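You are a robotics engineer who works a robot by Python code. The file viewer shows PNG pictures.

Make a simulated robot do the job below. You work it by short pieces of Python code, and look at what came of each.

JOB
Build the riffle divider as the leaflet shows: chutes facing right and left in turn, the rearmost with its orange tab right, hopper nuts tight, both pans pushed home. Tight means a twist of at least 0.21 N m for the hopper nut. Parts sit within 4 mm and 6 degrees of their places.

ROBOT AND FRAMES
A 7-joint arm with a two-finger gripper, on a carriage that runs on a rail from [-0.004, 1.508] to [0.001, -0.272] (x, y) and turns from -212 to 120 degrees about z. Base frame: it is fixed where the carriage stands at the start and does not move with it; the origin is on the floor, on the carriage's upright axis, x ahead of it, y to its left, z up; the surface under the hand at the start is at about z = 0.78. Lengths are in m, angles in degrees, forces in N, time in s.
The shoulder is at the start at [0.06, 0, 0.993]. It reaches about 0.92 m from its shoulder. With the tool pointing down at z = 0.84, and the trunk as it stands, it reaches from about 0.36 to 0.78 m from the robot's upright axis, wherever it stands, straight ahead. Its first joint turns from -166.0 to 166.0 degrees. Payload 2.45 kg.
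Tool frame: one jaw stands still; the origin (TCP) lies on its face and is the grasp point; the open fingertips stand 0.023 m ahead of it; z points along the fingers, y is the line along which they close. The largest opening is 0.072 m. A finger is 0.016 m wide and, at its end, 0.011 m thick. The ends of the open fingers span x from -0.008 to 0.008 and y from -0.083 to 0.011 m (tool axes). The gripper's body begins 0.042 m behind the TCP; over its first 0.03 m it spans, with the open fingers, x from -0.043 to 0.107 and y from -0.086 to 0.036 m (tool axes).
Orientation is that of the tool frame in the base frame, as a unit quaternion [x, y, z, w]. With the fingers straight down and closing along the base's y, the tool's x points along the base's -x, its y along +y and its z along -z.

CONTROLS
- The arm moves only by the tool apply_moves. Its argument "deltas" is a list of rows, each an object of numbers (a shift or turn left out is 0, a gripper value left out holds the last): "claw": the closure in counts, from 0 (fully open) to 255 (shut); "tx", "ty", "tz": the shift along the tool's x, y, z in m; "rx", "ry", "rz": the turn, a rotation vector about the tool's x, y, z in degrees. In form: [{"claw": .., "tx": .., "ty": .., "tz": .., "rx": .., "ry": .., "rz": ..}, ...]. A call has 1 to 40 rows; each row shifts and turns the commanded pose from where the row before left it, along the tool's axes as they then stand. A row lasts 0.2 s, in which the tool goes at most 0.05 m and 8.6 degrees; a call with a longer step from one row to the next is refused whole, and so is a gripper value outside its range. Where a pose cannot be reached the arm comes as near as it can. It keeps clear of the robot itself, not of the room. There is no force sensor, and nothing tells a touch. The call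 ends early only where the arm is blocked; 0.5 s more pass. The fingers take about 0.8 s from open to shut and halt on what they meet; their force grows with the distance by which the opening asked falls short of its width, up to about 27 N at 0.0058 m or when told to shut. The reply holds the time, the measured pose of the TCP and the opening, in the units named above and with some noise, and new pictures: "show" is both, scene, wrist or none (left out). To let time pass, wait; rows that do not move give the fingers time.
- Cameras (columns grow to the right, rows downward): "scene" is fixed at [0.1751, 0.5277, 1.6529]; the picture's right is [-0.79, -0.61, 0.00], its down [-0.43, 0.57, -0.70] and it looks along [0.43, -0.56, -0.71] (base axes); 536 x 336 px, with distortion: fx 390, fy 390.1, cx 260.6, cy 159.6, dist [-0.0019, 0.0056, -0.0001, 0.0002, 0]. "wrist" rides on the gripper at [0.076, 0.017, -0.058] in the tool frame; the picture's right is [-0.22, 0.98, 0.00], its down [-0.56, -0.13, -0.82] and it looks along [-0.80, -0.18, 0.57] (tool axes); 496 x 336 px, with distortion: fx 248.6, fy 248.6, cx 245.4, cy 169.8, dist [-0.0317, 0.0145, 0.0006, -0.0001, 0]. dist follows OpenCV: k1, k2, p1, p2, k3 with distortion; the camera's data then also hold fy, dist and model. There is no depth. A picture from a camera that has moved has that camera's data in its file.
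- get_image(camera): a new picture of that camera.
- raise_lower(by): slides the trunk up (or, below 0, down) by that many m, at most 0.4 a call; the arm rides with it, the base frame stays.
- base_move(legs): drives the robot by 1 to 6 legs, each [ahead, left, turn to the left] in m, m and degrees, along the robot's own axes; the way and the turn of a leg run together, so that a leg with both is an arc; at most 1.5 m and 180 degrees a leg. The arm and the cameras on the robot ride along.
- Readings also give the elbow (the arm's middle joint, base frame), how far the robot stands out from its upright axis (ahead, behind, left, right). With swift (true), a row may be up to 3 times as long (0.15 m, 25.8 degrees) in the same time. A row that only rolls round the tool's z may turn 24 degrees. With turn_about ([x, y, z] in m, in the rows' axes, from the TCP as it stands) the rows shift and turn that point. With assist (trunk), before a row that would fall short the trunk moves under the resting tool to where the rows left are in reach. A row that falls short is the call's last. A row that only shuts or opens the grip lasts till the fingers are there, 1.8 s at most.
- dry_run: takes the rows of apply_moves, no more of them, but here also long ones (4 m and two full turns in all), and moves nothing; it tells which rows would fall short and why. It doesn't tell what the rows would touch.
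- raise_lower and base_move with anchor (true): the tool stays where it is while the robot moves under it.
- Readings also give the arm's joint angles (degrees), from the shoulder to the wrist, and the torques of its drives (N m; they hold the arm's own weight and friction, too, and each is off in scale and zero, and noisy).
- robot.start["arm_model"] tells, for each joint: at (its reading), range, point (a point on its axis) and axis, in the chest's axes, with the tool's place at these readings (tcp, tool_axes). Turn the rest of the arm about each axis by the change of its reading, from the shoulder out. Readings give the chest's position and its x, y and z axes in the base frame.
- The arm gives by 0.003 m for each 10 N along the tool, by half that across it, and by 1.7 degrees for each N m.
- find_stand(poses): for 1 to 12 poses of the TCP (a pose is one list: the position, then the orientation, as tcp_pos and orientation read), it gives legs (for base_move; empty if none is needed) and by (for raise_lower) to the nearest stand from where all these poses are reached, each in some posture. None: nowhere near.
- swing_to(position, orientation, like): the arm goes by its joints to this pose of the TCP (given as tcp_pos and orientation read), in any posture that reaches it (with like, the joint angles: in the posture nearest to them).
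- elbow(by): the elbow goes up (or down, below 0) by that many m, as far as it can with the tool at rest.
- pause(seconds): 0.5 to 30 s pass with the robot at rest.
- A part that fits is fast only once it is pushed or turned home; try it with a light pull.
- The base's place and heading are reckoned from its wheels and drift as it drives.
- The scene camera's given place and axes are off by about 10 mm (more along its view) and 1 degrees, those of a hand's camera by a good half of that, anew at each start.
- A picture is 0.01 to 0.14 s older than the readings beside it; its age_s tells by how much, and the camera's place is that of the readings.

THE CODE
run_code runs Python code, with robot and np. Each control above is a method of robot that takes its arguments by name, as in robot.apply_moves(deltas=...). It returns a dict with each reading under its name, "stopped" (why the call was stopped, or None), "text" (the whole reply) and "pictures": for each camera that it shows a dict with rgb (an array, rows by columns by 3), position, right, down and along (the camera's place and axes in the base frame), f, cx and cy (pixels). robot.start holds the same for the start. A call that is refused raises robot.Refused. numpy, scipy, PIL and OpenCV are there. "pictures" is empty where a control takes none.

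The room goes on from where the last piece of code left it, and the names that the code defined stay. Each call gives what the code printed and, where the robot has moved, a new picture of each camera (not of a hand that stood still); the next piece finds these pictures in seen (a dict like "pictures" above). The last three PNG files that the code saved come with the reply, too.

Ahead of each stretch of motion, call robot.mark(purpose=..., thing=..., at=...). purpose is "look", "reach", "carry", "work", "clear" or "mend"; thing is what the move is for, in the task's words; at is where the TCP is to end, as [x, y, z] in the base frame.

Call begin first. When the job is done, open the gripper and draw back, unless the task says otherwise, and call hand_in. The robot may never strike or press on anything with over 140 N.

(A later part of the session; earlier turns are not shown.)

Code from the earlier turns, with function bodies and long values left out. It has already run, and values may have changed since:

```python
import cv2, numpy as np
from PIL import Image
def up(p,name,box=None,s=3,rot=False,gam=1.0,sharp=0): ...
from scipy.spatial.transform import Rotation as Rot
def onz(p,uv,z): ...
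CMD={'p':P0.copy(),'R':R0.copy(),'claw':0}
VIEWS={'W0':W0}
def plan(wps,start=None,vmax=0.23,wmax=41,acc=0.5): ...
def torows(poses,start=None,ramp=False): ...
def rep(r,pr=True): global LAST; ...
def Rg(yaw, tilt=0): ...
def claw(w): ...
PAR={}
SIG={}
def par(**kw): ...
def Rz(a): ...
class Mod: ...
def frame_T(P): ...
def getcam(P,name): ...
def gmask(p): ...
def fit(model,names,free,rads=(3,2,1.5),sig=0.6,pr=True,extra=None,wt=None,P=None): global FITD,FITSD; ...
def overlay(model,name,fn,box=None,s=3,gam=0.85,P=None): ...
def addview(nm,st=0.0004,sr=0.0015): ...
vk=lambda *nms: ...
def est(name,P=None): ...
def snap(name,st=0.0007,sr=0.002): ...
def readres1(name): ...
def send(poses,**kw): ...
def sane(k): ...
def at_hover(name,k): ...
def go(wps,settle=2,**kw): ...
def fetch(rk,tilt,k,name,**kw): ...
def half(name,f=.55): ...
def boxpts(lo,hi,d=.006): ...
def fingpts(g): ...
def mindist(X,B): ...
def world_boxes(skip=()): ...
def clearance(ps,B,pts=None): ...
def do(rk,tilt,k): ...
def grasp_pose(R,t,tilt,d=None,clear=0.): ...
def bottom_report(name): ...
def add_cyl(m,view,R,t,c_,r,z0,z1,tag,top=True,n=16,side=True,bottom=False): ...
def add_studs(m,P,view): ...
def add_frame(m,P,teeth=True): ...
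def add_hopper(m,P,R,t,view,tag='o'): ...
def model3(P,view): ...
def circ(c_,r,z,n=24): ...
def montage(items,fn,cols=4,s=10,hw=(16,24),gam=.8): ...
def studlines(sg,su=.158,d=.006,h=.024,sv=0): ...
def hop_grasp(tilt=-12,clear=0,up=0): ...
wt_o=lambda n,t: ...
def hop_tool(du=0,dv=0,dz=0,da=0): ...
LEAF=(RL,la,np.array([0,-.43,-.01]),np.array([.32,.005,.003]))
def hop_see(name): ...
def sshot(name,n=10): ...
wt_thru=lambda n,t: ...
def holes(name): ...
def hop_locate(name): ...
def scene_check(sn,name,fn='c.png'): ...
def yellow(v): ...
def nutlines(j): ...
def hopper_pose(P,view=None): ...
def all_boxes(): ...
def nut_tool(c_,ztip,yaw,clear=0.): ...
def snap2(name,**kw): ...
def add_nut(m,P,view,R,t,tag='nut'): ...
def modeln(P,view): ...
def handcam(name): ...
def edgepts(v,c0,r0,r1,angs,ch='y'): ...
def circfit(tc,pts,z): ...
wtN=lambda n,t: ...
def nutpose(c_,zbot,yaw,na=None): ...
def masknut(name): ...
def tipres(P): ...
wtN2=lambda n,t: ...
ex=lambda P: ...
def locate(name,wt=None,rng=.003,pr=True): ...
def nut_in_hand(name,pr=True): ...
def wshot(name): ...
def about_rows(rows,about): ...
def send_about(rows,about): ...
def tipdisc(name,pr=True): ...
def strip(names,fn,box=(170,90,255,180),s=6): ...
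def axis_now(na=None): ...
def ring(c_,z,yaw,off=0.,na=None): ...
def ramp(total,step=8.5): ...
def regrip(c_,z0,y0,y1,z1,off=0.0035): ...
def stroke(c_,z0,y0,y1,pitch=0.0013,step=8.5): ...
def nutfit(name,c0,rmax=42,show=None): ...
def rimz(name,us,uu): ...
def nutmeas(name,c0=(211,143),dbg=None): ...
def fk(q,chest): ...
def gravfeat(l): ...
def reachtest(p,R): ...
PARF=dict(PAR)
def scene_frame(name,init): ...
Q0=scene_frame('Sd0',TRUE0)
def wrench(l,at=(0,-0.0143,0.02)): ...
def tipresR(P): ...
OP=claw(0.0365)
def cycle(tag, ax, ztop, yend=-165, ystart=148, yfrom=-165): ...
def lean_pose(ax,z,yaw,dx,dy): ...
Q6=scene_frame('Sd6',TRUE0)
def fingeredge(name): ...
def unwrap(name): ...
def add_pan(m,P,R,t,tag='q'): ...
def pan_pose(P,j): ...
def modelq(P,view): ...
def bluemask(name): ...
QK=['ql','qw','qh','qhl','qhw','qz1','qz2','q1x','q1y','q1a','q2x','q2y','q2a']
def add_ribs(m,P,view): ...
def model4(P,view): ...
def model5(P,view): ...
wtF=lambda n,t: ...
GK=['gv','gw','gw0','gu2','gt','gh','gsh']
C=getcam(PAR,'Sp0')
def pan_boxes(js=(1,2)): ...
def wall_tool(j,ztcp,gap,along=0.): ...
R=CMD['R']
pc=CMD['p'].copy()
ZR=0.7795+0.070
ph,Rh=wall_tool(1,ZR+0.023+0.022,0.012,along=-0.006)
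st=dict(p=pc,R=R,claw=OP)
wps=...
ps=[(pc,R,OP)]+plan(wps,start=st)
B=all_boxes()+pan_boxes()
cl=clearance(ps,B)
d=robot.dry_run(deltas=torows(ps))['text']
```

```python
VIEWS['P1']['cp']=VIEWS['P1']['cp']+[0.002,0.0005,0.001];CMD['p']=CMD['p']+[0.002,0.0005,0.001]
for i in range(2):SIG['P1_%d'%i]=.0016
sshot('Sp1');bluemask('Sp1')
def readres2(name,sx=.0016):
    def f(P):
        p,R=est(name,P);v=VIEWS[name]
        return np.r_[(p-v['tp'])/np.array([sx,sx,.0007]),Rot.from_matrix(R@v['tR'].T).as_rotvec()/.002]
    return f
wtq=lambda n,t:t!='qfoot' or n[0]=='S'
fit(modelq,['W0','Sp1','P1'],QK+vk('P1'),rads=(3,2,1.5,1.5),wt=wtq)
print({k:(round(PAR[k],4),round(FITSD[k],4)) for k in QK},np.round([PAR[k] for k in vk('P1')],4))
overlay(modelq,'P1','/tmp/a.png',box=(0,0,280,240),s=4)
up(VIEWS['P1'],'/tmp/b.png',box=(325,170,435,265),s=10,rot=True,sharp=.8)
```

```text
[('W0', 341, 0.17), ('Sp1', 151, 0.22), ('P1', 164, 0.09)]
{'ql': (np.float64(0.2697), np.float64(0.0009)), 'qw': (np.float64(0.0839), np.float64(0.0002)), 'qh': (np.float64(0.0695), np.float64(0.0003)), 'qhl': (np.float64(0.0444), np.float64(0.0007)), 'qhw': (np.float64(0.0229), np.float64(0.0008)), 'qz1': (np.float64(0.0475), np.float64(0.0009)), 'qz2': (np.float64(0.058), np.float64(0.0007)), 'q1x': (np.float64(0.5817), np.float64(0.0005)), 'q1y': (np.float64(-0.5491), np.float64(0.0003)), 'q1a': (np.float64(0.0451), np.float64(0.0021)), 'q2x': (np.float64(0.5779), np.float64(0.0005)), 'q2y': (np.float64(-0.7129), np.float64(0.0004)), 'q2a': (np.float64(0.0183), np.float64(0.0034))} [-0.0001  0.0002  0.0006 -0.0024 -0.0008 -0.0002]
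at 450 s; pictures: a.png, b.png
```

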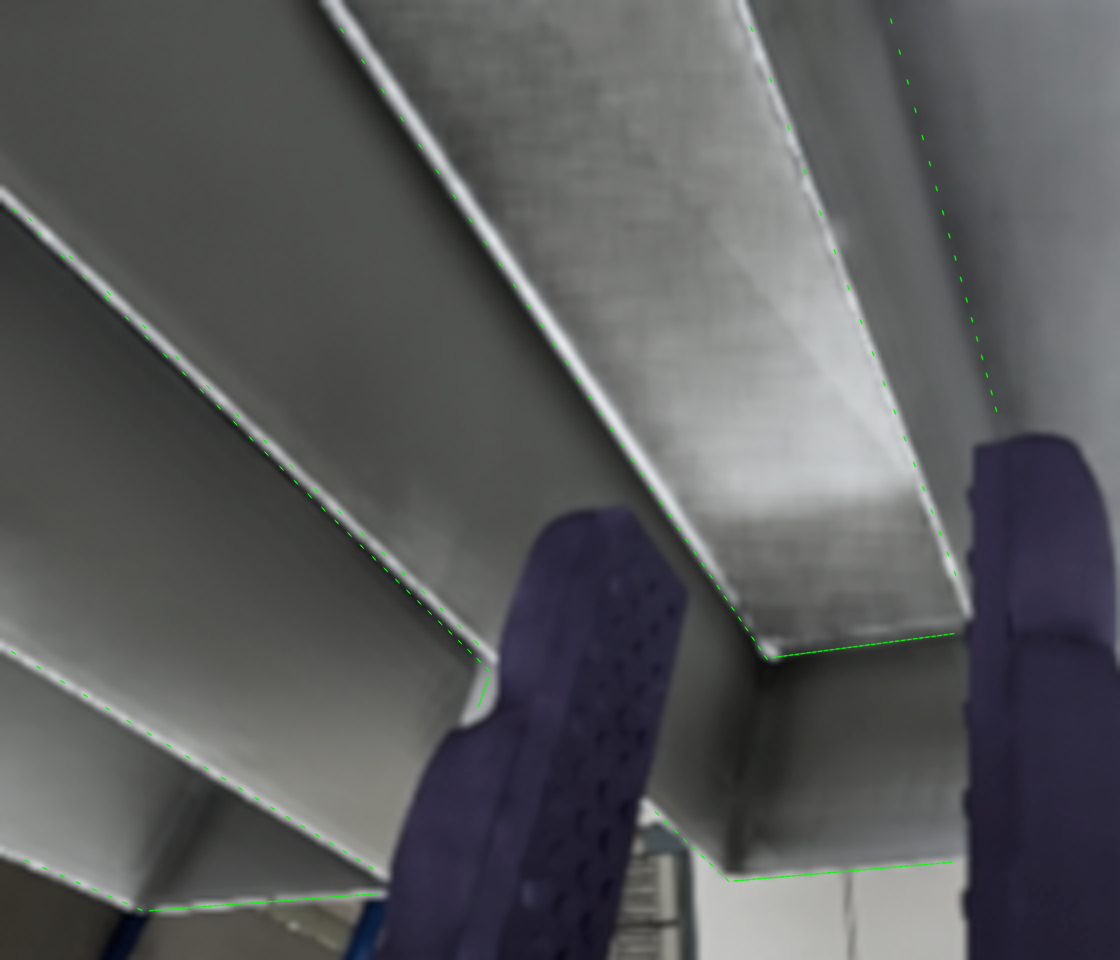

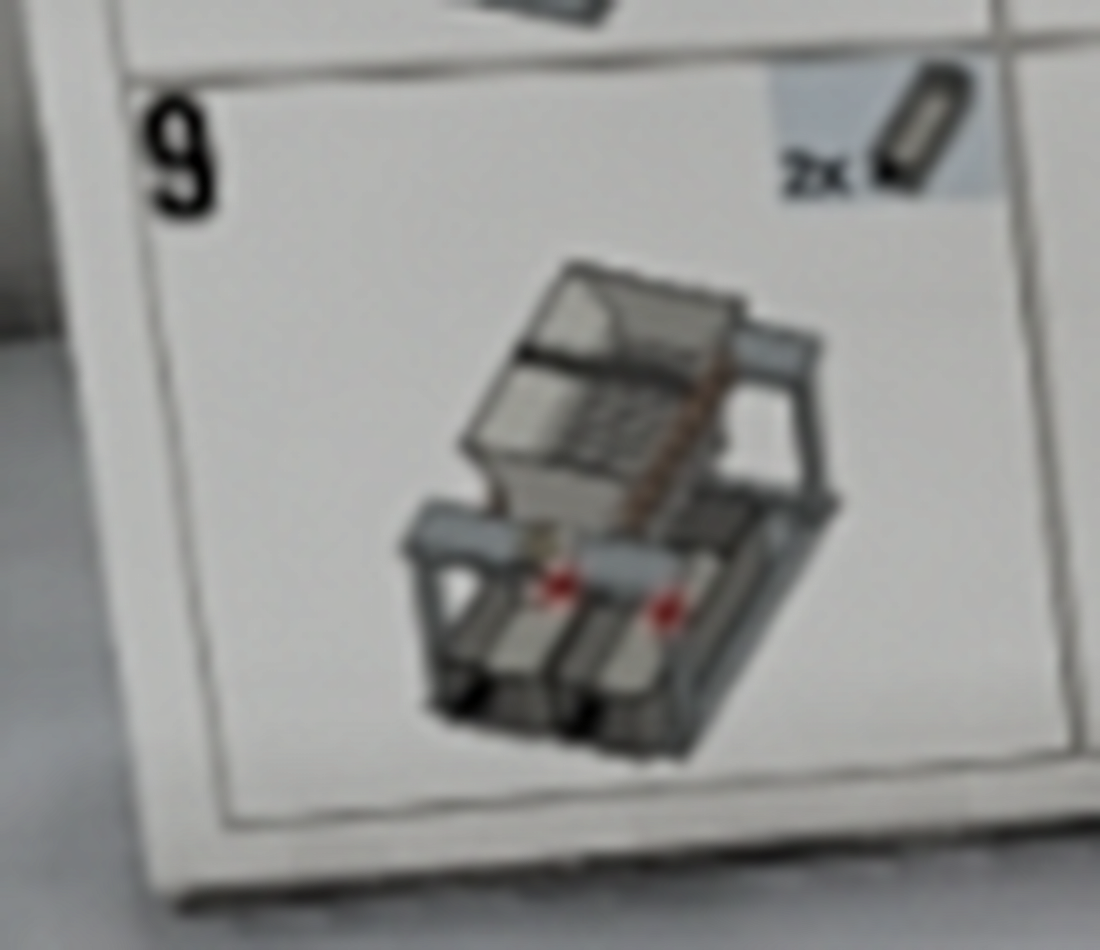

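```python
half('P1',0.8)
ZG=ZR-0.016;AL=-0.008
pg,Rp=wall_tool(1,ZG,0.0008,along=AL);pa,_=wall_tool(1,ZG+0.012,0.005,along=AL)
robot.mark(purpose='reach',thing='first pan',at=[float(x) for x in pg])
ps=plan([dict(p=pa,R=Rp,claw=claw(0.018),v=0.1,blend=0.008),dict(p=pg,R=Rp,claw=claw(0.012),v=0.05)])
ps+=[ps[-1],(pg,Rp,255),(pg,Rp,255)]
r=send(ps);print(np.round(wrench(r,at=(0,0,0)),2))
snap('P2');VIEWS['P2']['pans']=(1,2)
for i in range(2):SIG['P2_%d'%i]=.0016
fit(modelq,['P2'],vk('P2'),rads=(4,3,2,1.5),wt=wtq);p,R=est('P2');print(p-CMD['p'])
overlay(modelq,'P2','/tmp/a.png',s=2)
```

```text
t 452.4 tcp [ 0.5701 -0.5057  0.8331] err mm [-1.6  1.  -0.4] rot err [0.11 0.23 0.05] grip 0.0029 stopped None
   q [55.5, 73.8, 38.1, 69.3, -65.0, 61.7, -27.9] tau [-0.51, -29.82, 5.08, -4.01, 0.12, -0.11, 0.01]
[-0.31  0.46 -1.36  0.01 -0.19 -0.04]
[('P2', 85, 0.16)]
[-0.0005 -0.0012 -0.0005]
at 452 s; pictures: scene, wrist, a.png
```

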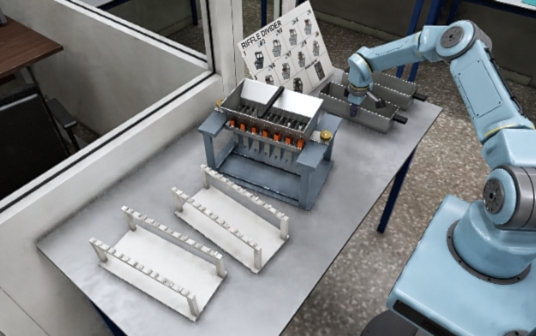

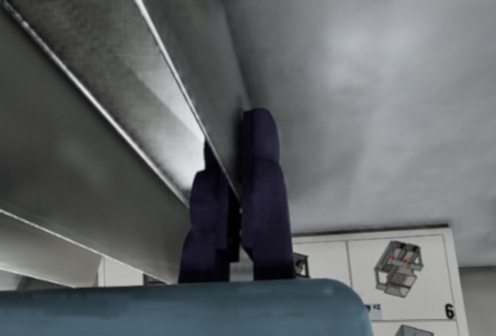

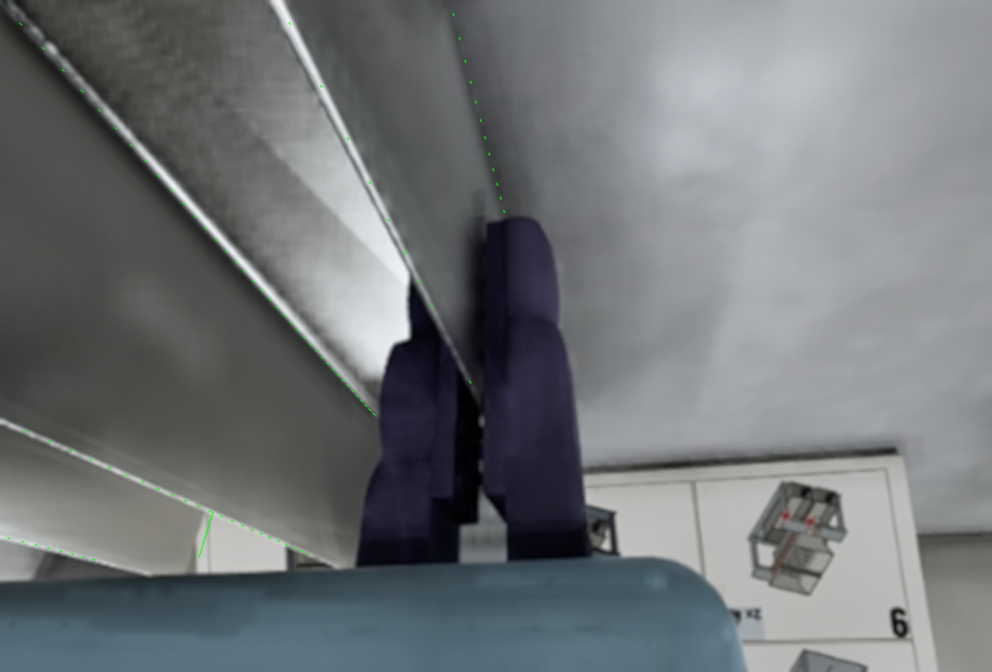

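```python
Rq,tq=pan_pose(PAR,1);p,R=est('P2');PH=(R.T@Rq,R.T@(tq-p));print(PH[1])
PH=(np.diag([-1.,1,-1]),np.array([PH[1][0],-0.0425,PH[1][2]]))
def fr(u,v,z=0):
    R,t=frame_T(PAR);return R@np.array([u,v,z])+t
def pan_tool(c_,yaw,pitch=0):
    Rq=Rz(np.radians(yaw))@Rot.from_euler('y',-pitch,degrees=True).as_matrix();R=Rq@PH[0].T;return np.array(c_)-R@PH[1],R
def panpts():
    l,w=PAR['ql']/2,PAR['qw']/2;o=[(x,s*w,z) for x in np.linspace(-l,l,28) for s in(1,-1) for z in(0,.035,.07)]+[(s*l,y,z) for y in np.linspace(-w,w,9) for s in(1,-1) for z in(0,.035,.07)]+[(-l-.045,s*.012,.05) for s in(1,-1)]
    return np.array(o)@PH[0].T+PH[1]
def panclear(ps,B): return [round(mindist(panpts()@R.T+p,B)[0]*1e3) for p,R,c_ in ps]
PAR['fa']=0.204;FY=np.degrees(PAR['fa']);DB=0.185
pre_,Rpre=pan_tool(fr(-0.325,-0.046,0.7795+0.022),FY)
pb=pre_-[0,DB,0];print(pre_,pb)
wps=[dict(p=CMD['p']+[-0.003,0,0.024],v=0.08,blend=0.012),dict(p=pb,R=Rpre,v=0.16)]
ps=plan(wps,acc=0.35);Bf=model4(PAR,'Sx').B;B=Bf+pan_boxes((2,))+[LEAF];print(len(ps),panclear(ps,B))
print(panclear([(pb+[0,d,0],Rpre,255) for d in np.linspace(0,DB+.01,9)],B))
d=robot.dry_run(deltas=torows(ps))['text'];print(d);assert 'every row' in d
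robot.mark(purpose='carry',thing='first pan',at=[float(x) for x in pan_tool(fr(-0.24,-0.046,0.7865),FY)[0]])
r=send(ps+[ps[-1]]);print(np.round(wrench(r,at=(0,0,0)),2))
snap('P3');sshot('Sp3')
a,b_=VIEWS['P2']['rgb'],VIEWS['P3']['rgb'];Image.fromarray(cv2.resize(np.dstack([a[...,1],b_[...,1],b_[...,1]]),None,fx=2,fy=2,interpolation=cv2.INTER_CUBIC)).save('/tmp/a.png')
```

```text
[-0.0088 -0.0417  0.0534]
[ 0.3366 -0.2195  0.8549] [ 0.3366 -0.4045  0.8549]
11 [55, 65, 90, 103, 117, 133, 136, 116, 100, 95, 94]
[94, 73, 54, 42, 37, 33, 29, 25, 21]
every row is in reach
t 455.2 tcp [ 0.3359 -0.4043  0.8556] err mm [-0.7  0.2  0.7] rot err [0.32 0.26 0.02] grip 0.0029 stopped None
   q [70.7, 52.6, 31.3, 126.9, -85.9, 29.0, 8.3] tau [-0.42, -23.41, 3.58, -1.63, -0.09, 0.01, -0.03]
[-0.03 -0.56  2.04 -0.1  -0.1   0.01]
at 455 s; pictures: scene, wrist, a.png
```

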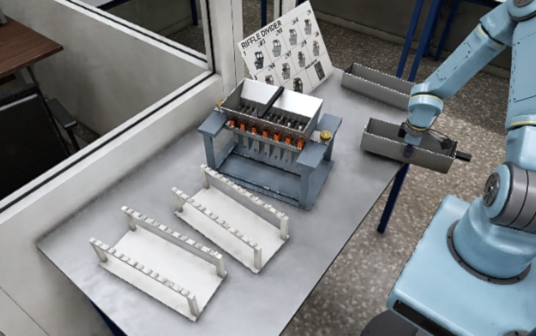

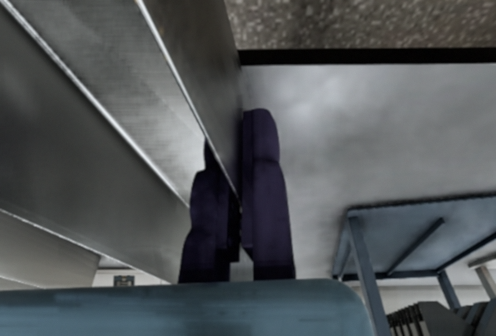

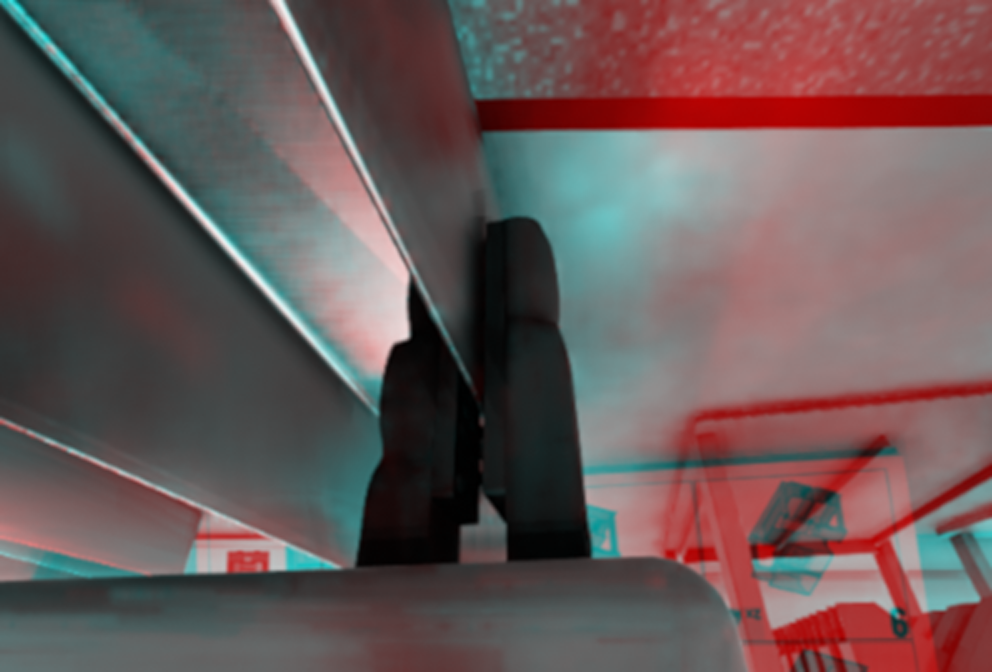

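```python
p_b=np.array(LAST['tcp_pos']);R_b=Rot.from_quat(LAST['orientation']).as_matrix();ch_b=np.array(LAST['chest position']);ca_b=np.array(LAST['chest axes']).T
r=robot.base_move(legs=[[0,DB,0]]);print(r['text'])
def after_base(r,ch_b,ca_b):
    ca=np.array(r['chest axes']).T;D=ca@ca_b.T;D=Rz(np.arctan2(D[1,0],D[0,0]))
    CMD['p']=np.array(r['chest position'])*[1,1,0]+D@(CMD['p']-ch_b*[1,1,0]);CMD['R']=D@CMD['R'];rep(r)
after_base(r,ch_b,ca_b)
wshot('P4');sshot('Sp4');VIEWS['Sp4']['onframe']=True
def model6(P,view):
    m=model4(P,view);v=VIEWS[view]
    if 'held' in v:
        p,R=est(view,P) if view[0]!='S' else est(v['held'],P);x=np.array([P['ph%d'%i] for i in range(6)])
        add_pan(m,P,R@PH[0]@Rot.from_rotvec(x[3:]).as_matrix(),p+R@(PH[1]+x[:3]))
    for key in v.get('placed',()):
        R,t=frame_T(P);add_pan(m,P,R@Rz(P[key+'a'])@Rot.from_euler('y',-P[key+'p']).as_matrix(),t+R@np.array([P[key+'u'],P[key+'v'],P['zp']+P[key+'z']]),tag=key)
    return m
for i in range(6):par(**{'ph%d'%i:(0,.001 if i<3 else .01)})
VIEWS['P4']['held']=True;VIEWS['Sp4']['held']='P4'
overlay(model6,'P4','/tmp/a.png',s=3);overlay(model6,'Sp4','/tmp/b.png',box=(230,90,450,260),s=5)
```

```text
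time: 456.6
tcp_pos: [0.3339, -0.2196, 0.856]
orientation: [-0.1, 0.995, 0.0, 0.0]
grip_width: 0.0029
joint angles: [70.5, 52.5, 31.1, 127.1, -86.7, 28.5, 9.2]
joint torques: [0.17, -22.45, 3.18, -2.34, -0.16, 0.05, 0.02]
elbow: [0.1931, -0.2516, 1.3294]
trunk travel left (down, up): [-0.591, -0.001]
robot x, y, heading: [-0.0024, 0.0639, -0.3]
stands out: [0.395, 0.228, 1.656, 0.545]
chest position: [-0.0003, 0.0654, 1.1081]
chest axes: [[1.0, -0.0024, -0.0001], [0.0024, 1.0, -0.0016], [0.0001, 0.0016, 1.0]]
t 456.6 tcp [ 0.3339 -0.2196  0.856 ] err mm [-1.6 -1.7  1.1] rot err [0.   0.   0.06] grip 0.0029 stopped None
   q [70.5, 52.5, 31.1, 127.1, -86.7, 28.5, 9.2] tau [0.17, -22.45, 3.18, -2.34, -0.16, 0.05, 0.02]
Traceback (most recent call last):
  File "code142", line 14, in model4
    m=model3(P,view);add_ribs(m,P,view);return m
  File "code62", line 44, in model3
    m=model2(P,view);add_studs(m,P,view);add_hopper(m,P,*hopper_pose(P,view),view);return m
  File "code22", line 34, in model2
    if 'held' in v: add_chute(m,P,*held_pose(P,view),tag='h')
                                   ~~~~~~~~~^^^^^^^^
  File "code29", line 22, in held_pose
    v=VIEWS[name];x=np.array([P[name+'h%d'%i] for i in range(6)])
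                              ~^^^^^^^^^^^^^^
KeyError: 'P4h0'
at 457 s; pictures: scene, wrist
```

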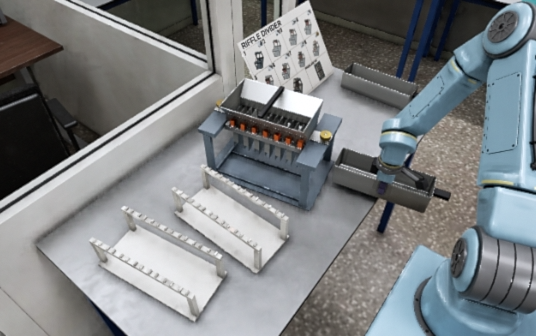

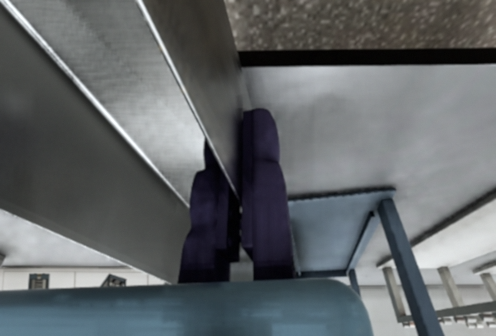

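```python
for n in('P4','Sp4'):VIEWS[n]['pheld']=VIEWS[n].pop('held')
def model6(P,view):
    m=model4(P,view);v=VIEWS[view]
    if 'pheld' in v:
        p,R=est(view,P) if view[0]!='S' else est(v['pheld'],P);x=np.array([P['ph%d'%i] for i in range(6)])
        add_pan(m,P,R@PH[0]@Rot.from_rotvec(x[3:]).as_matrix(),p+R@(PH[1]+x[:3]))
    for key in v.get('placed',()):
        R,t=frame_T(P);add_pan(m,P,R@Rz(P[key+'a'])@Rot.from_euler('y',-P[key+'p']).as_matrix(),t+R@np.array([P[key+'u'],P[key+'v'],P['zp']+P[key+'z']]),tag=key)
    return m
overlay(model6,'P4','/tmp/a.png',s=3);overlay(model6,'Sp4','/tmp/b.png',box=(230,90,460,260),s=5)
```

```text
at 457 s; pictures: a.png, b.png
```

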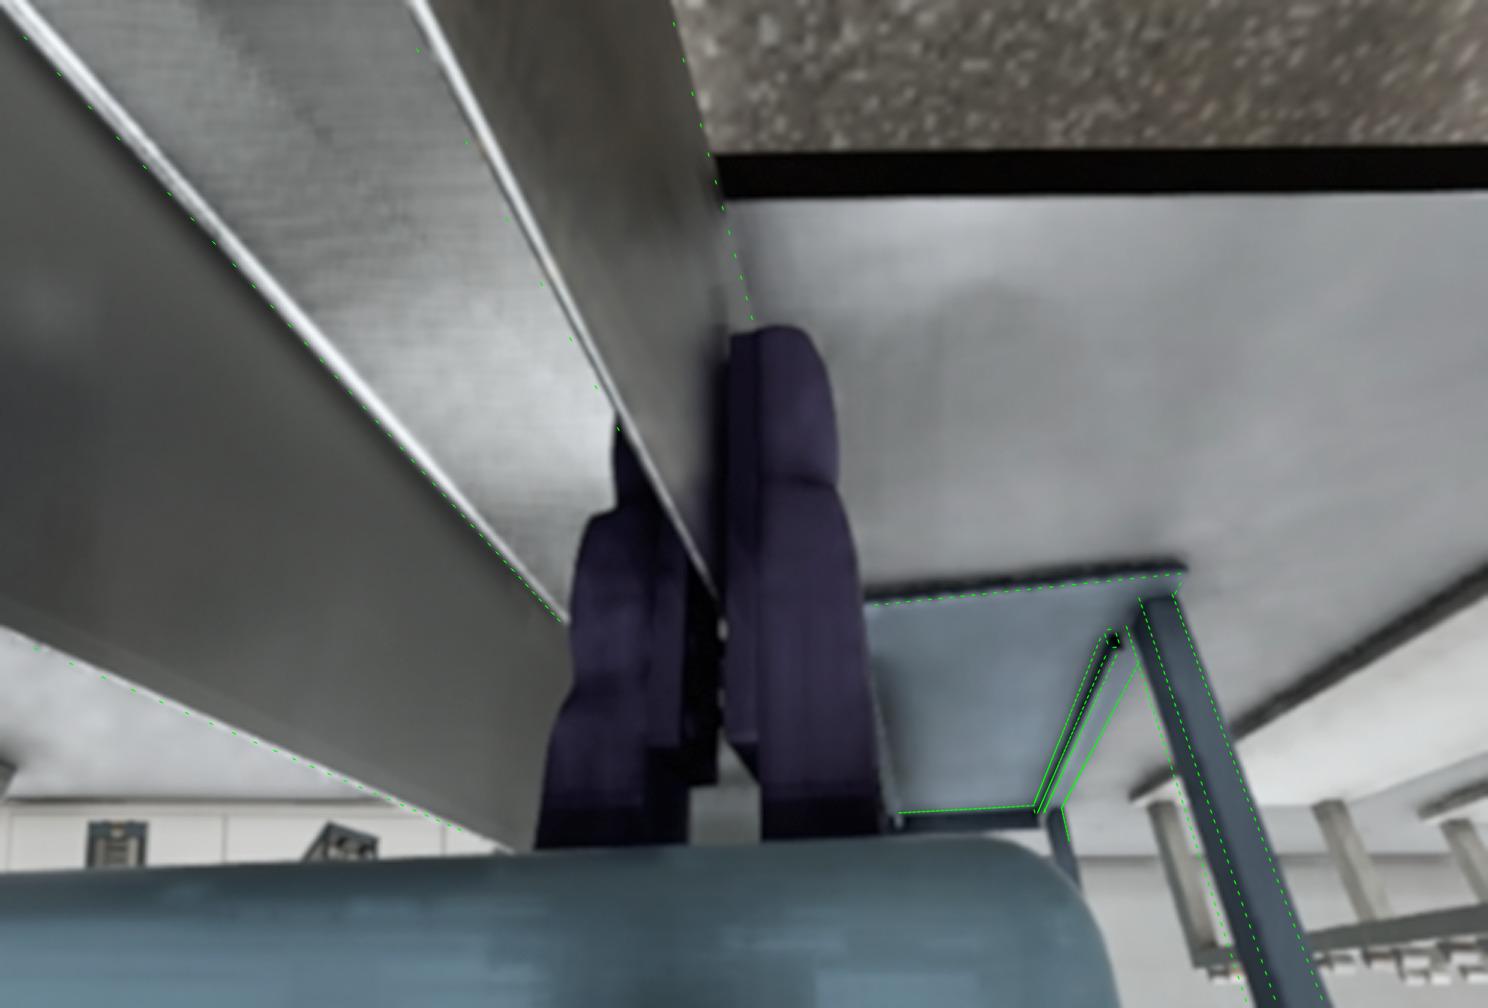

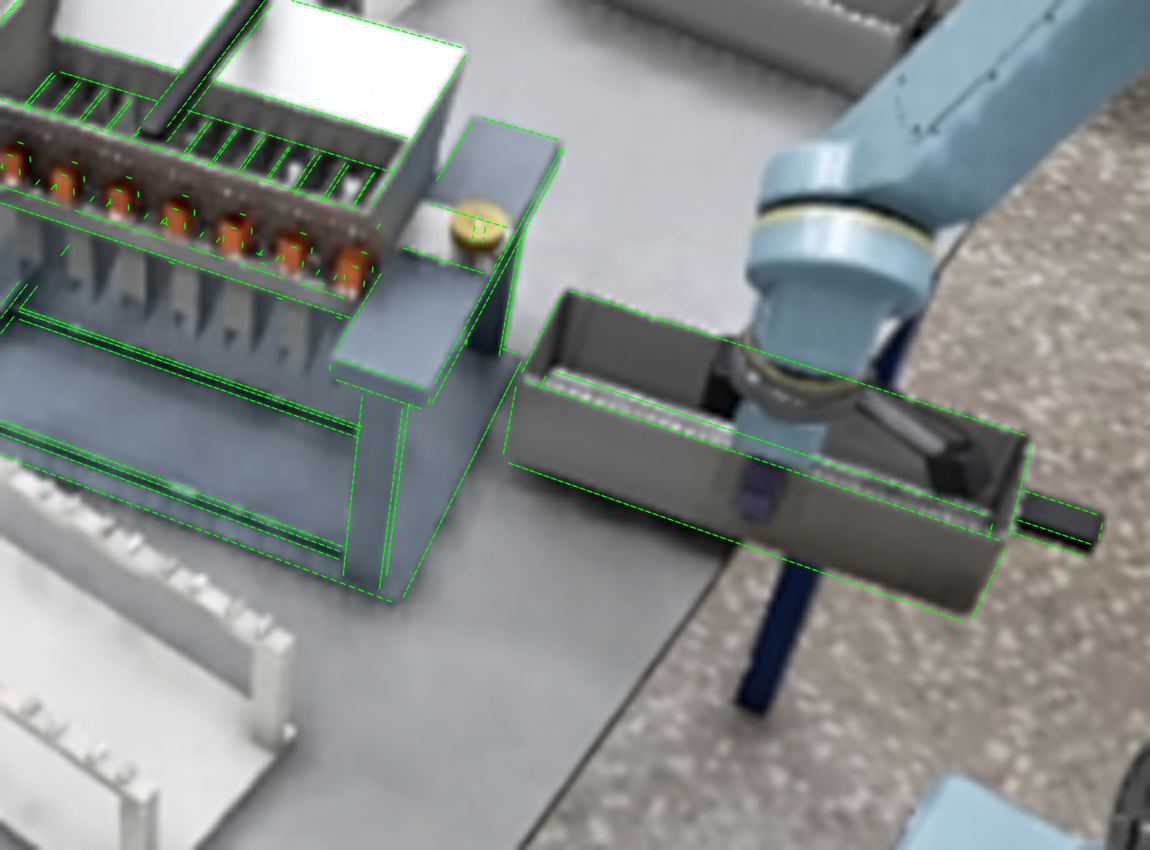

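```python
def pan_in_frame(name):
    p,R=est(name);x=np.array([PAR['ph%d'%i] for i in range(6)]);Rq=R@PH[0]@Rot.from_rotvec(x[3:]).as_matrix();tq=p+R@(PH[1]+x[:3]);Rf,tf=frame_T(PAR)
    Rl=Rf.T@Rq;tl=Rf.T@(tq-tf)-[0,0,PAR['zp']];l,w=PAR['ql']/2,PAR['qw']/2
    print('pan centre u,v,z above plate',np.round(tl,4),'roll,pitch,yaw',np.round(Rot.from_matrix(Rl).as_euler('xyz',degrees=True),2))
    print(' rear corners',[np.round(tl+Rl@[l,s*w,0],4) for s in(1,-1)]);return Rl,tl
def lanefit(wn,sn):
    addview(sn,0.002,0.001);bluemask(sn)
    # keep the frame (blue-grey) but hide the arm: mask only the light, saturated blue
    v=VIEWS[sn];f=cv2.GaussianBlur(v['rgb'].astype(np.float32),(0,0),.8);mk=(f[...,2]>f[...,0]*1.22)&(f[...,2]>140);v['mask']=cv2.dilate(mk.astype(np.uint8),np.ones((3,3),np.uint8))>0
    VIEWS[wn]['mask']=gmask(VIEWS[wn])
    for k,s_ in(('fx',.002),('fy',.002),('fa',.004)): par(**{k:(PAR[k],s_)})
    wt=lambda n,t:t in('beam','post','plate','rib','qrim','qhandle','orim','obar') or (n==wn and t in('qfloor','qfoot')) or (n==sn and t=='qcorner')
    fit(model6,[wn,sn],vk(wn,sn)+['fx','fy','fa']+['ph%d'%i for i in range(6)],rads=(3,2.5,2,1.5),wt=wt,extra=readres1(wn))
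    print('frame',[round(PAR[k],4) for k in('fx','fy','fa')],'in hand',np.round([PAR['ph%d'%i] for i in range(6)],4),'scene dv',np.round([PAR[k] for k in vk(sn)],4))
    return pan_in_frame(wn)
lanefit('P4','Sp4');print(est('P4')[0]-CMD['p'])
overlay(model6,'P4','/tmp/a.png',s=3);overlay(model6,'Sp4','/tmp/b.png',box=(270,110,460,230),s=7)
```

```text
[('P4', 325, 0.24), ('Sp4', 550, 0.3)]
frame [np.float64(0.6626), np.float64(-0.1461), np.float64(0.2068)] in hand [ 0.0001  0.0007  0.      0.0034 -0.0032  0.0044] scene dv [-0.001   0.0011 -0.0003  0.0006 -0.0004 -0.0004]
pan centre u,v,z above plate [-0.3283 -0.0467  0.0163] roll,pitch,yaw [ 0.17 -0.19 -0.2 ]
 rear corners [array([-0.1934, -0.0052,  0.0169]), array([-0.1937, -0.0891,  0.0166])]
[-0.0015 -0.0021  0.0013]
at 457 s; pictures: a.png, b.png
```

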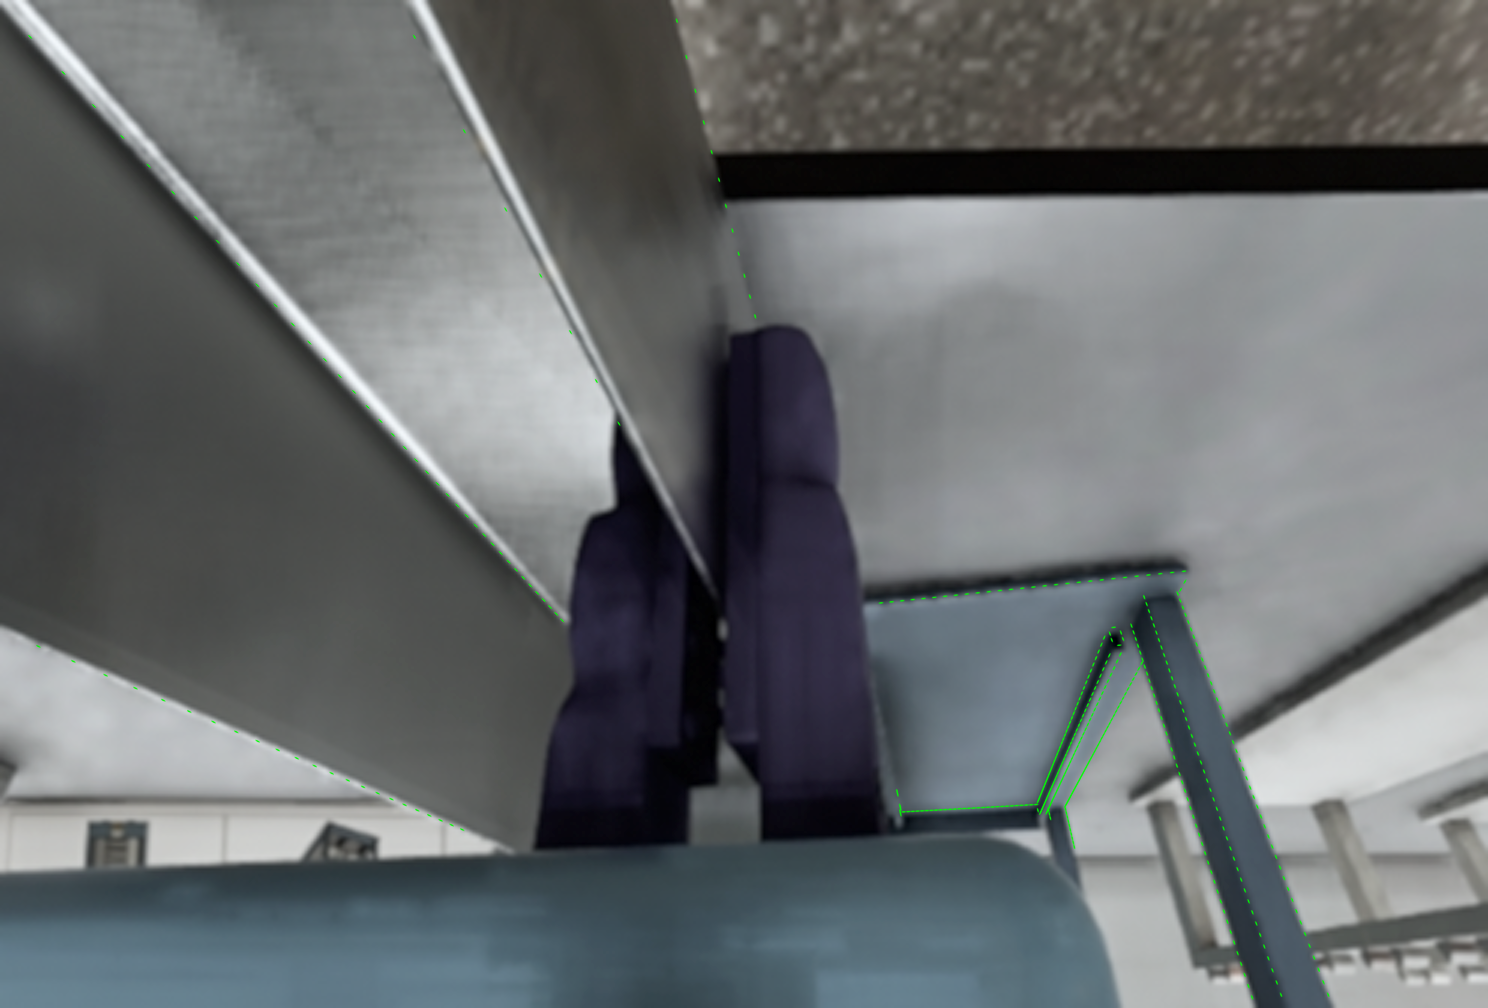

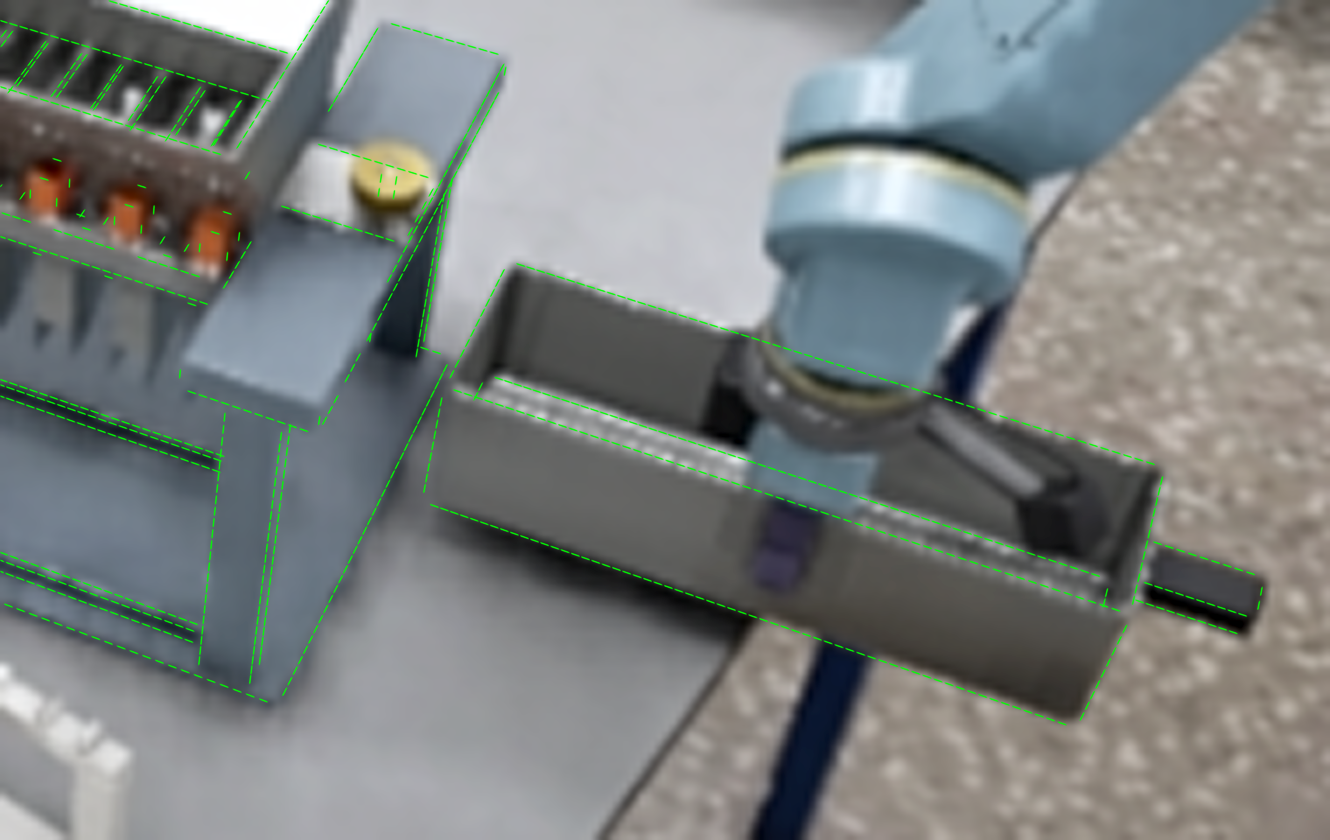

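```python
def absorb():
    global PH
    x=np.array([PAR['ph%d'%i] for i in range(6)]);PH=(PH[0]@Rot.from_rotvec(x[3:]).as_matrix(),PH[1]+x[:3])
    for i in range(6):par(**{'ph%d'%i:(0,.0005 if i<3 else .004)})
absorb();half('P4',0.85);FY=np.degrees(PAR['fa']);ZP=PAR['zp']
def lane(u,v,z,pitch=0,**kw):
    p,R=pan_tool(fr(u,v,ZP+z),FY,pitch);return dict(p=p,R=R,**kw)
VL=-0.046
wps=[lane(-0.285,VL,0.0095,v=0.08,blend=0.015),lane(-0.245,VL,0.007,0.5,v=0.05,blend=0.008),lane(-0.229,VL,0.002,1.6,v=0.03,blend=0.003),lane(-0.228,VL,-0.0018,2.2,v=0.02)]
ps=plan(wps);Bf=model4(PAR,'Sx').B;print(len(ps),panclear(ps,Bf),clearance(ps,Bf))
d=robot.dry_run(deltas=torows(ps))['text'];print(d);assert 'every row' in d
robot.mark(purpose='carry',thing='first pan',at=[float(x) for x in ps[-1][0]])
r=send(ps+[ps[-1]]*2);print(np.round(wrench(r,at=(0,0,0)),2))
wshot('P5');sshot('Sp5');VIEWS['Sp5']['onframe']=True;VIEWS['P5']['pheld']=True;VIEWS['Sp5']['pheld']='P5'
lanefit('P5','Sp5');print(est('P5')[0]-CMD['p'])
overlay(model6,'P5','/tmp/a.png',s=2);overlay(model6,'Sp5','/tmp/b.png',box=(240,100,430,230),s=7)
```

```text
Traceback (most recent call last):
  File "code153", line 9, in <module>
    wps=[lane(-0.285,VL,0.0095,v=0.08,blend=0.015),lane(-0.245,VL,0.007,0.5,v=0.05,blend=0.008),lane(-0.229,VL,0.002,1.6,v=0.03,blend=0.003),lane(-0.228,VL,-0.0018,2.2,v=0.02)]
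         ~~~~^^^^^^^^^^^^^^^^^^^^^^^^^^^^^^^^^^^^^
TypeError: lane() got multiple values for argument 'v'
at 457 s; pictures: none, as the robot has not moved
```

```python
def lane(uu,vv,z,pitch=0,**kw):
    p,R=pan_tool(fr(uu,vv,ZP+z),FY,pitch);return dict(p=p,R=R,**kw)
wps=[lane(-0.285,VL,0.0095,v=0.08,blend=0.015),lane(-0.245,VL,0.007,0.5,v=0.05,blend=0.008),lane(-0.229,VL,0.002,1.6,v=0.03,blend=0.003),lane(-0.228,VL,-0.0018,2.2,v=0.02)]
ps=plan(wps);Bf=model4(PAR,'Sx').B;cl=clearance(ps,Bf);print(len(ps),panclear(ps,Bf),cl)
d=robot.dry_run(deltas=torows(ps))['text'];print(d);assert 'every row' in d and min(c[0] for c in cl)>=7
robot.mark(purpose='carry',thing='first pan',at=[float(x) for x in ps[-1][0]])
r=send(ps+[ps[-1]]*2);print(np.round(wrench(r,at=(0,0,0)),2))
wshot('P5');sshot('Sp5');VIEWS['Sp5']['onframe']=True;VIEWS['P5']['pheld']=True;VIEWS['Sp5']['pheld']='P5'
lanefit('P5','Sp5');print(est('P5')[0]-CMD['p'])
overlay(model6,'P5','/tmp/a.png',s=2);overlay(model6,'Sp5','/tmp/b.png',box=(240,100,430,230),s=7)
```

```text
11 [19, 13, 9, 8, 3, 3, 3, 2, 2, 2, 0] [(93, 153), (78, 138), (63, 123), (51, 112), (42, 102), (32, 93), (23, 84), (17, 77), (12, 71), (8, 65), (8, 63)]
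every row is in reach
t 459.3 tcp [ 0.4302 -0.2013  0.8377] err mm [ 0.1 -2.4  0. ] rot err [ 0.11 -0.14 -0.11] grip 0.0029 stopped None
   q [62.0, 58.8, 35.0, 115.9, -82.0, 33.6, 8.1] tau [-0.93, -23.52, 4.58, -2.37, -0.03, -0.05, -0.07]
[ 1.16 -0.03 -1.28 -0.03  0.13  0.03]
[('P5', 371, 0.36), ('Sp5', 505, 0.3)]
frame [np.float64(0.6632), np.float64(-0.1482), np.float64(0.2081)] in hand [ 0.0001  0.     -0.      0.0009 -0.      0.0023] scene dv [-0.0005 -0.0004 -0.0001  0.0001 -0.0003 -0.0002]
pan centre u,v,z above plate [-0.2287 -0.0448 -0.0017] roll,pitch,yaw [ 0.06 -2.36 -0.  ]
 rear corners [array([-0.094 , -0.0029,  0.0039]), array([-0.094 , -0.0868,  0.0038])]
[-0.0002 -0.0013  0.0001]
at 459 s; pictures: scene, wrist, a.png, b.png
```

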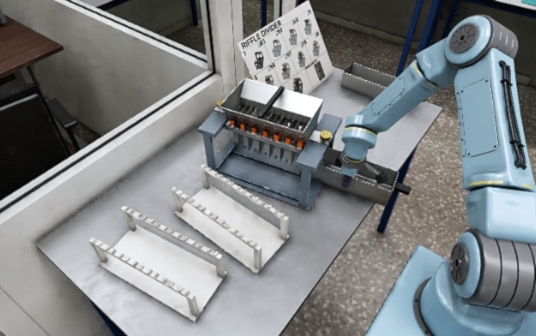

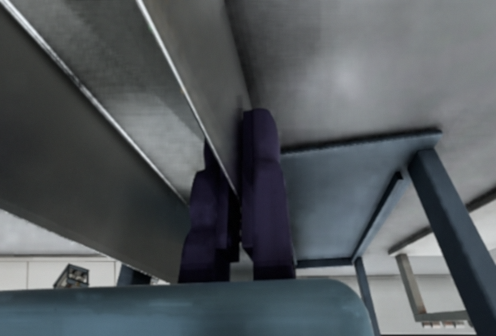

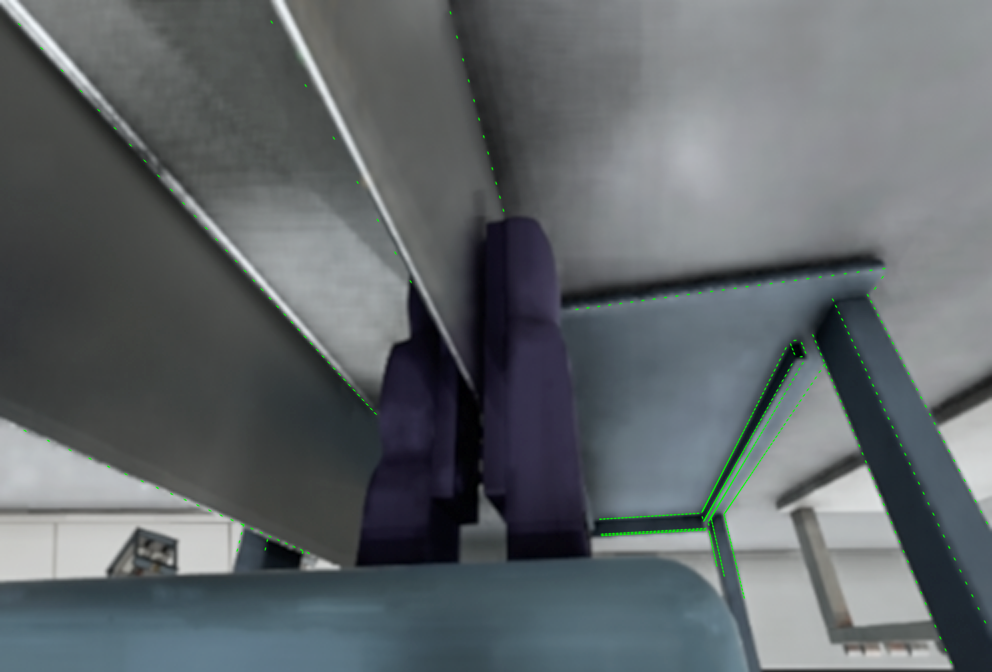

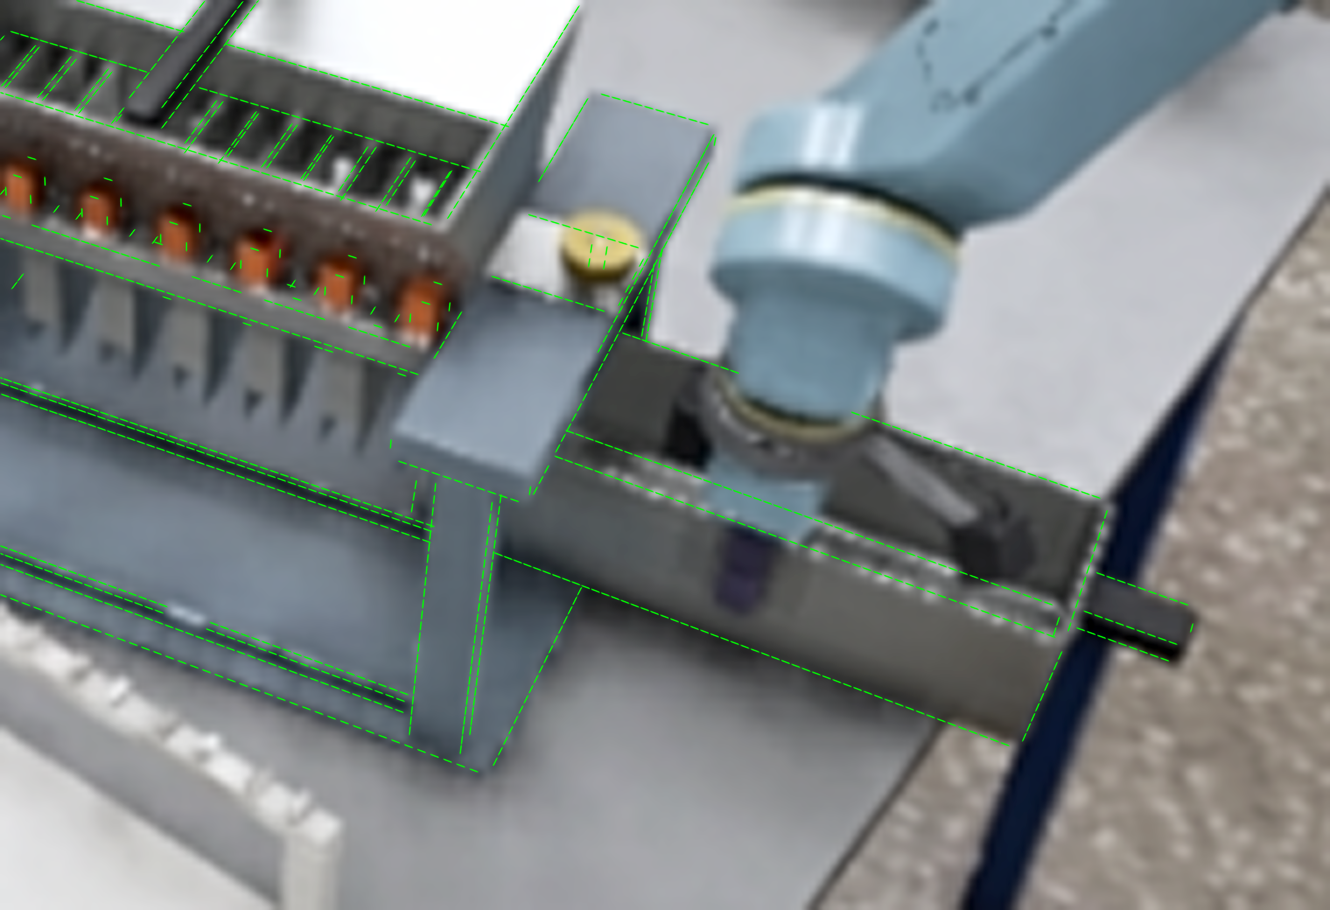

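```python
absorb();half('P5',0.8);FY=np.degrees(PAR['fa'])
par(au=(-0.2287,.002),av=(-0.0452,.002),az=(-0.002,.001),aa=(0,.01),ap=(np.radians(2.3),.004))
def placed_pose(key):
    R,t=frame_T(PAR);return R@Rz(PAR[key+'a'])@Rot.from_euler('y',-PAR[key+'p']).as_matrix(),t+R@np.array([PAR[key+'u'],PAR[key+'v'],PAR['zp']+PAR[key+'z']])
TH=45
def handle_tool(key,back=0.,gap=0.):
    Rq,tq=placed_pose(key);R=Rq@Rg(0,TH);G=tq+Rq@np.array([-PAR['ql']/2-0.031,PAR['qhw']/2+gap,0.053])
    return G-R@np.array([0,0,0.011+back]),R
def to_handle(key,others=()):
    VIEWS['Sx']['placed']=(key,)+tuple(others);Bp=model6(PAR,'Sx').B;VIEWS['Sx'].pop('placed')
    pc,R=CMD['p'].copy(),CMD['R'];U=Rz(PAR['fa'])@[1.,0,0];ph,Rh=handle_tool(key,0.03,0.008)
    st=dict(p=pc,R=R,claw=claw(.015))
    wps=[dict(p=pc+R@[0,0.005,0]+[0,0,.012]-U*.004,v=0.08,blend=0.006),dict(p=pc+R@[0,0.005,0]+[0,0,.06]-U*.035,R=Rg(FY,4),blend=0.02),dict(p=ph+[0,0,0.035]+U*.02,R=Rg(FY,30),claw=claw(.042),blend=0.03),dict(p=ph,R=Rh,v=0.12)]
    ps=[(pc,R,claw(.015))]+plan(wps,start=st);return ps,Bp
ps,Bp=to_handle('a');cl=clearance(ps,Bp);print(len(ps),cl,ps[-1][0])
d=robot.dry_run(deltas=torows(ps))['text'];print(d)
```

```text
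Traceback (most recent call last):
  File "code151", line 3, in model6
    m=model4(P,view);v=VIEWS[view]
  File "code142", line 14, in model4
    m=model3(P,view);add_ribs(m,P,view);return m
  File "code62", line 44, in model3
    m=model2(P,view);add_studs(m,P,view);add_hopper(m,P,*hopper_pose(P,view),view);return m
  File "code22", line 33, in model2
    for k in sorted(v['frame']): add_chute(m,P,*placed_pose(P,k),tag='p')
                                                ~~~~~~~~~~~^^^^^
TypeError: placed_pose() takes 1 positional argument but 2 were given
at 459 s; pictures: none, as the robot has not moved
```

```python
import linecache,ast
found=[]
for fn in list(linecache.cache):
    if fn.startswith('code'):
        src=''.join(linecache.getlines(fn))
        if 'def placed_pose(P' in src:
            for node in ast.parse(src).body:
                if isinstance(node,ast.FunctionDef) and node.name=='placed_pose': found.append((int(fn[4:]),ast.get_source_segment(src,node)))
found.sort();print(found)
pan_placed=placed_pose
exec(found[-1][1])
def handle_tool(key,back=0.,gap=0.):
    Rq,tq=pan_placed(key);R=Rq@Rg(0,TH);G=tq+Rq@np.array([-PAR['ql']/2-0.031,PAR['qhw']/2+gap,0.053])
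    return G-R@np.array([0,0,0.011+back]),R
ps,Bp=to_handle('a');cl=clearance(ps,Bp);print(len(ps),cl,ps[-1][0])
d=robot.dry_run(deltas=torows(ps))['text'];print(d)
```

```text
[(22, "def placed_pose(P,k):\n    R,t=slot_pose(k,P);n='s%d'%k;Rf=Rz(P['fa'])\n    return R@Rz(P[n+'a']),t+Rf@np.array([P[n+'u'],P[n+'v'],P[n+'z']])")]
11 [(8, 1), (11, 4), (22, 6), (50, 19), (79, 22), (81, 22), (84, 28), (82, 26), (75, 15), (71, 10), (70, 10)] [ 0.251  -0.2615  0.8586]
every row is in reach
at 459 s; pictures: scene, wrist
```

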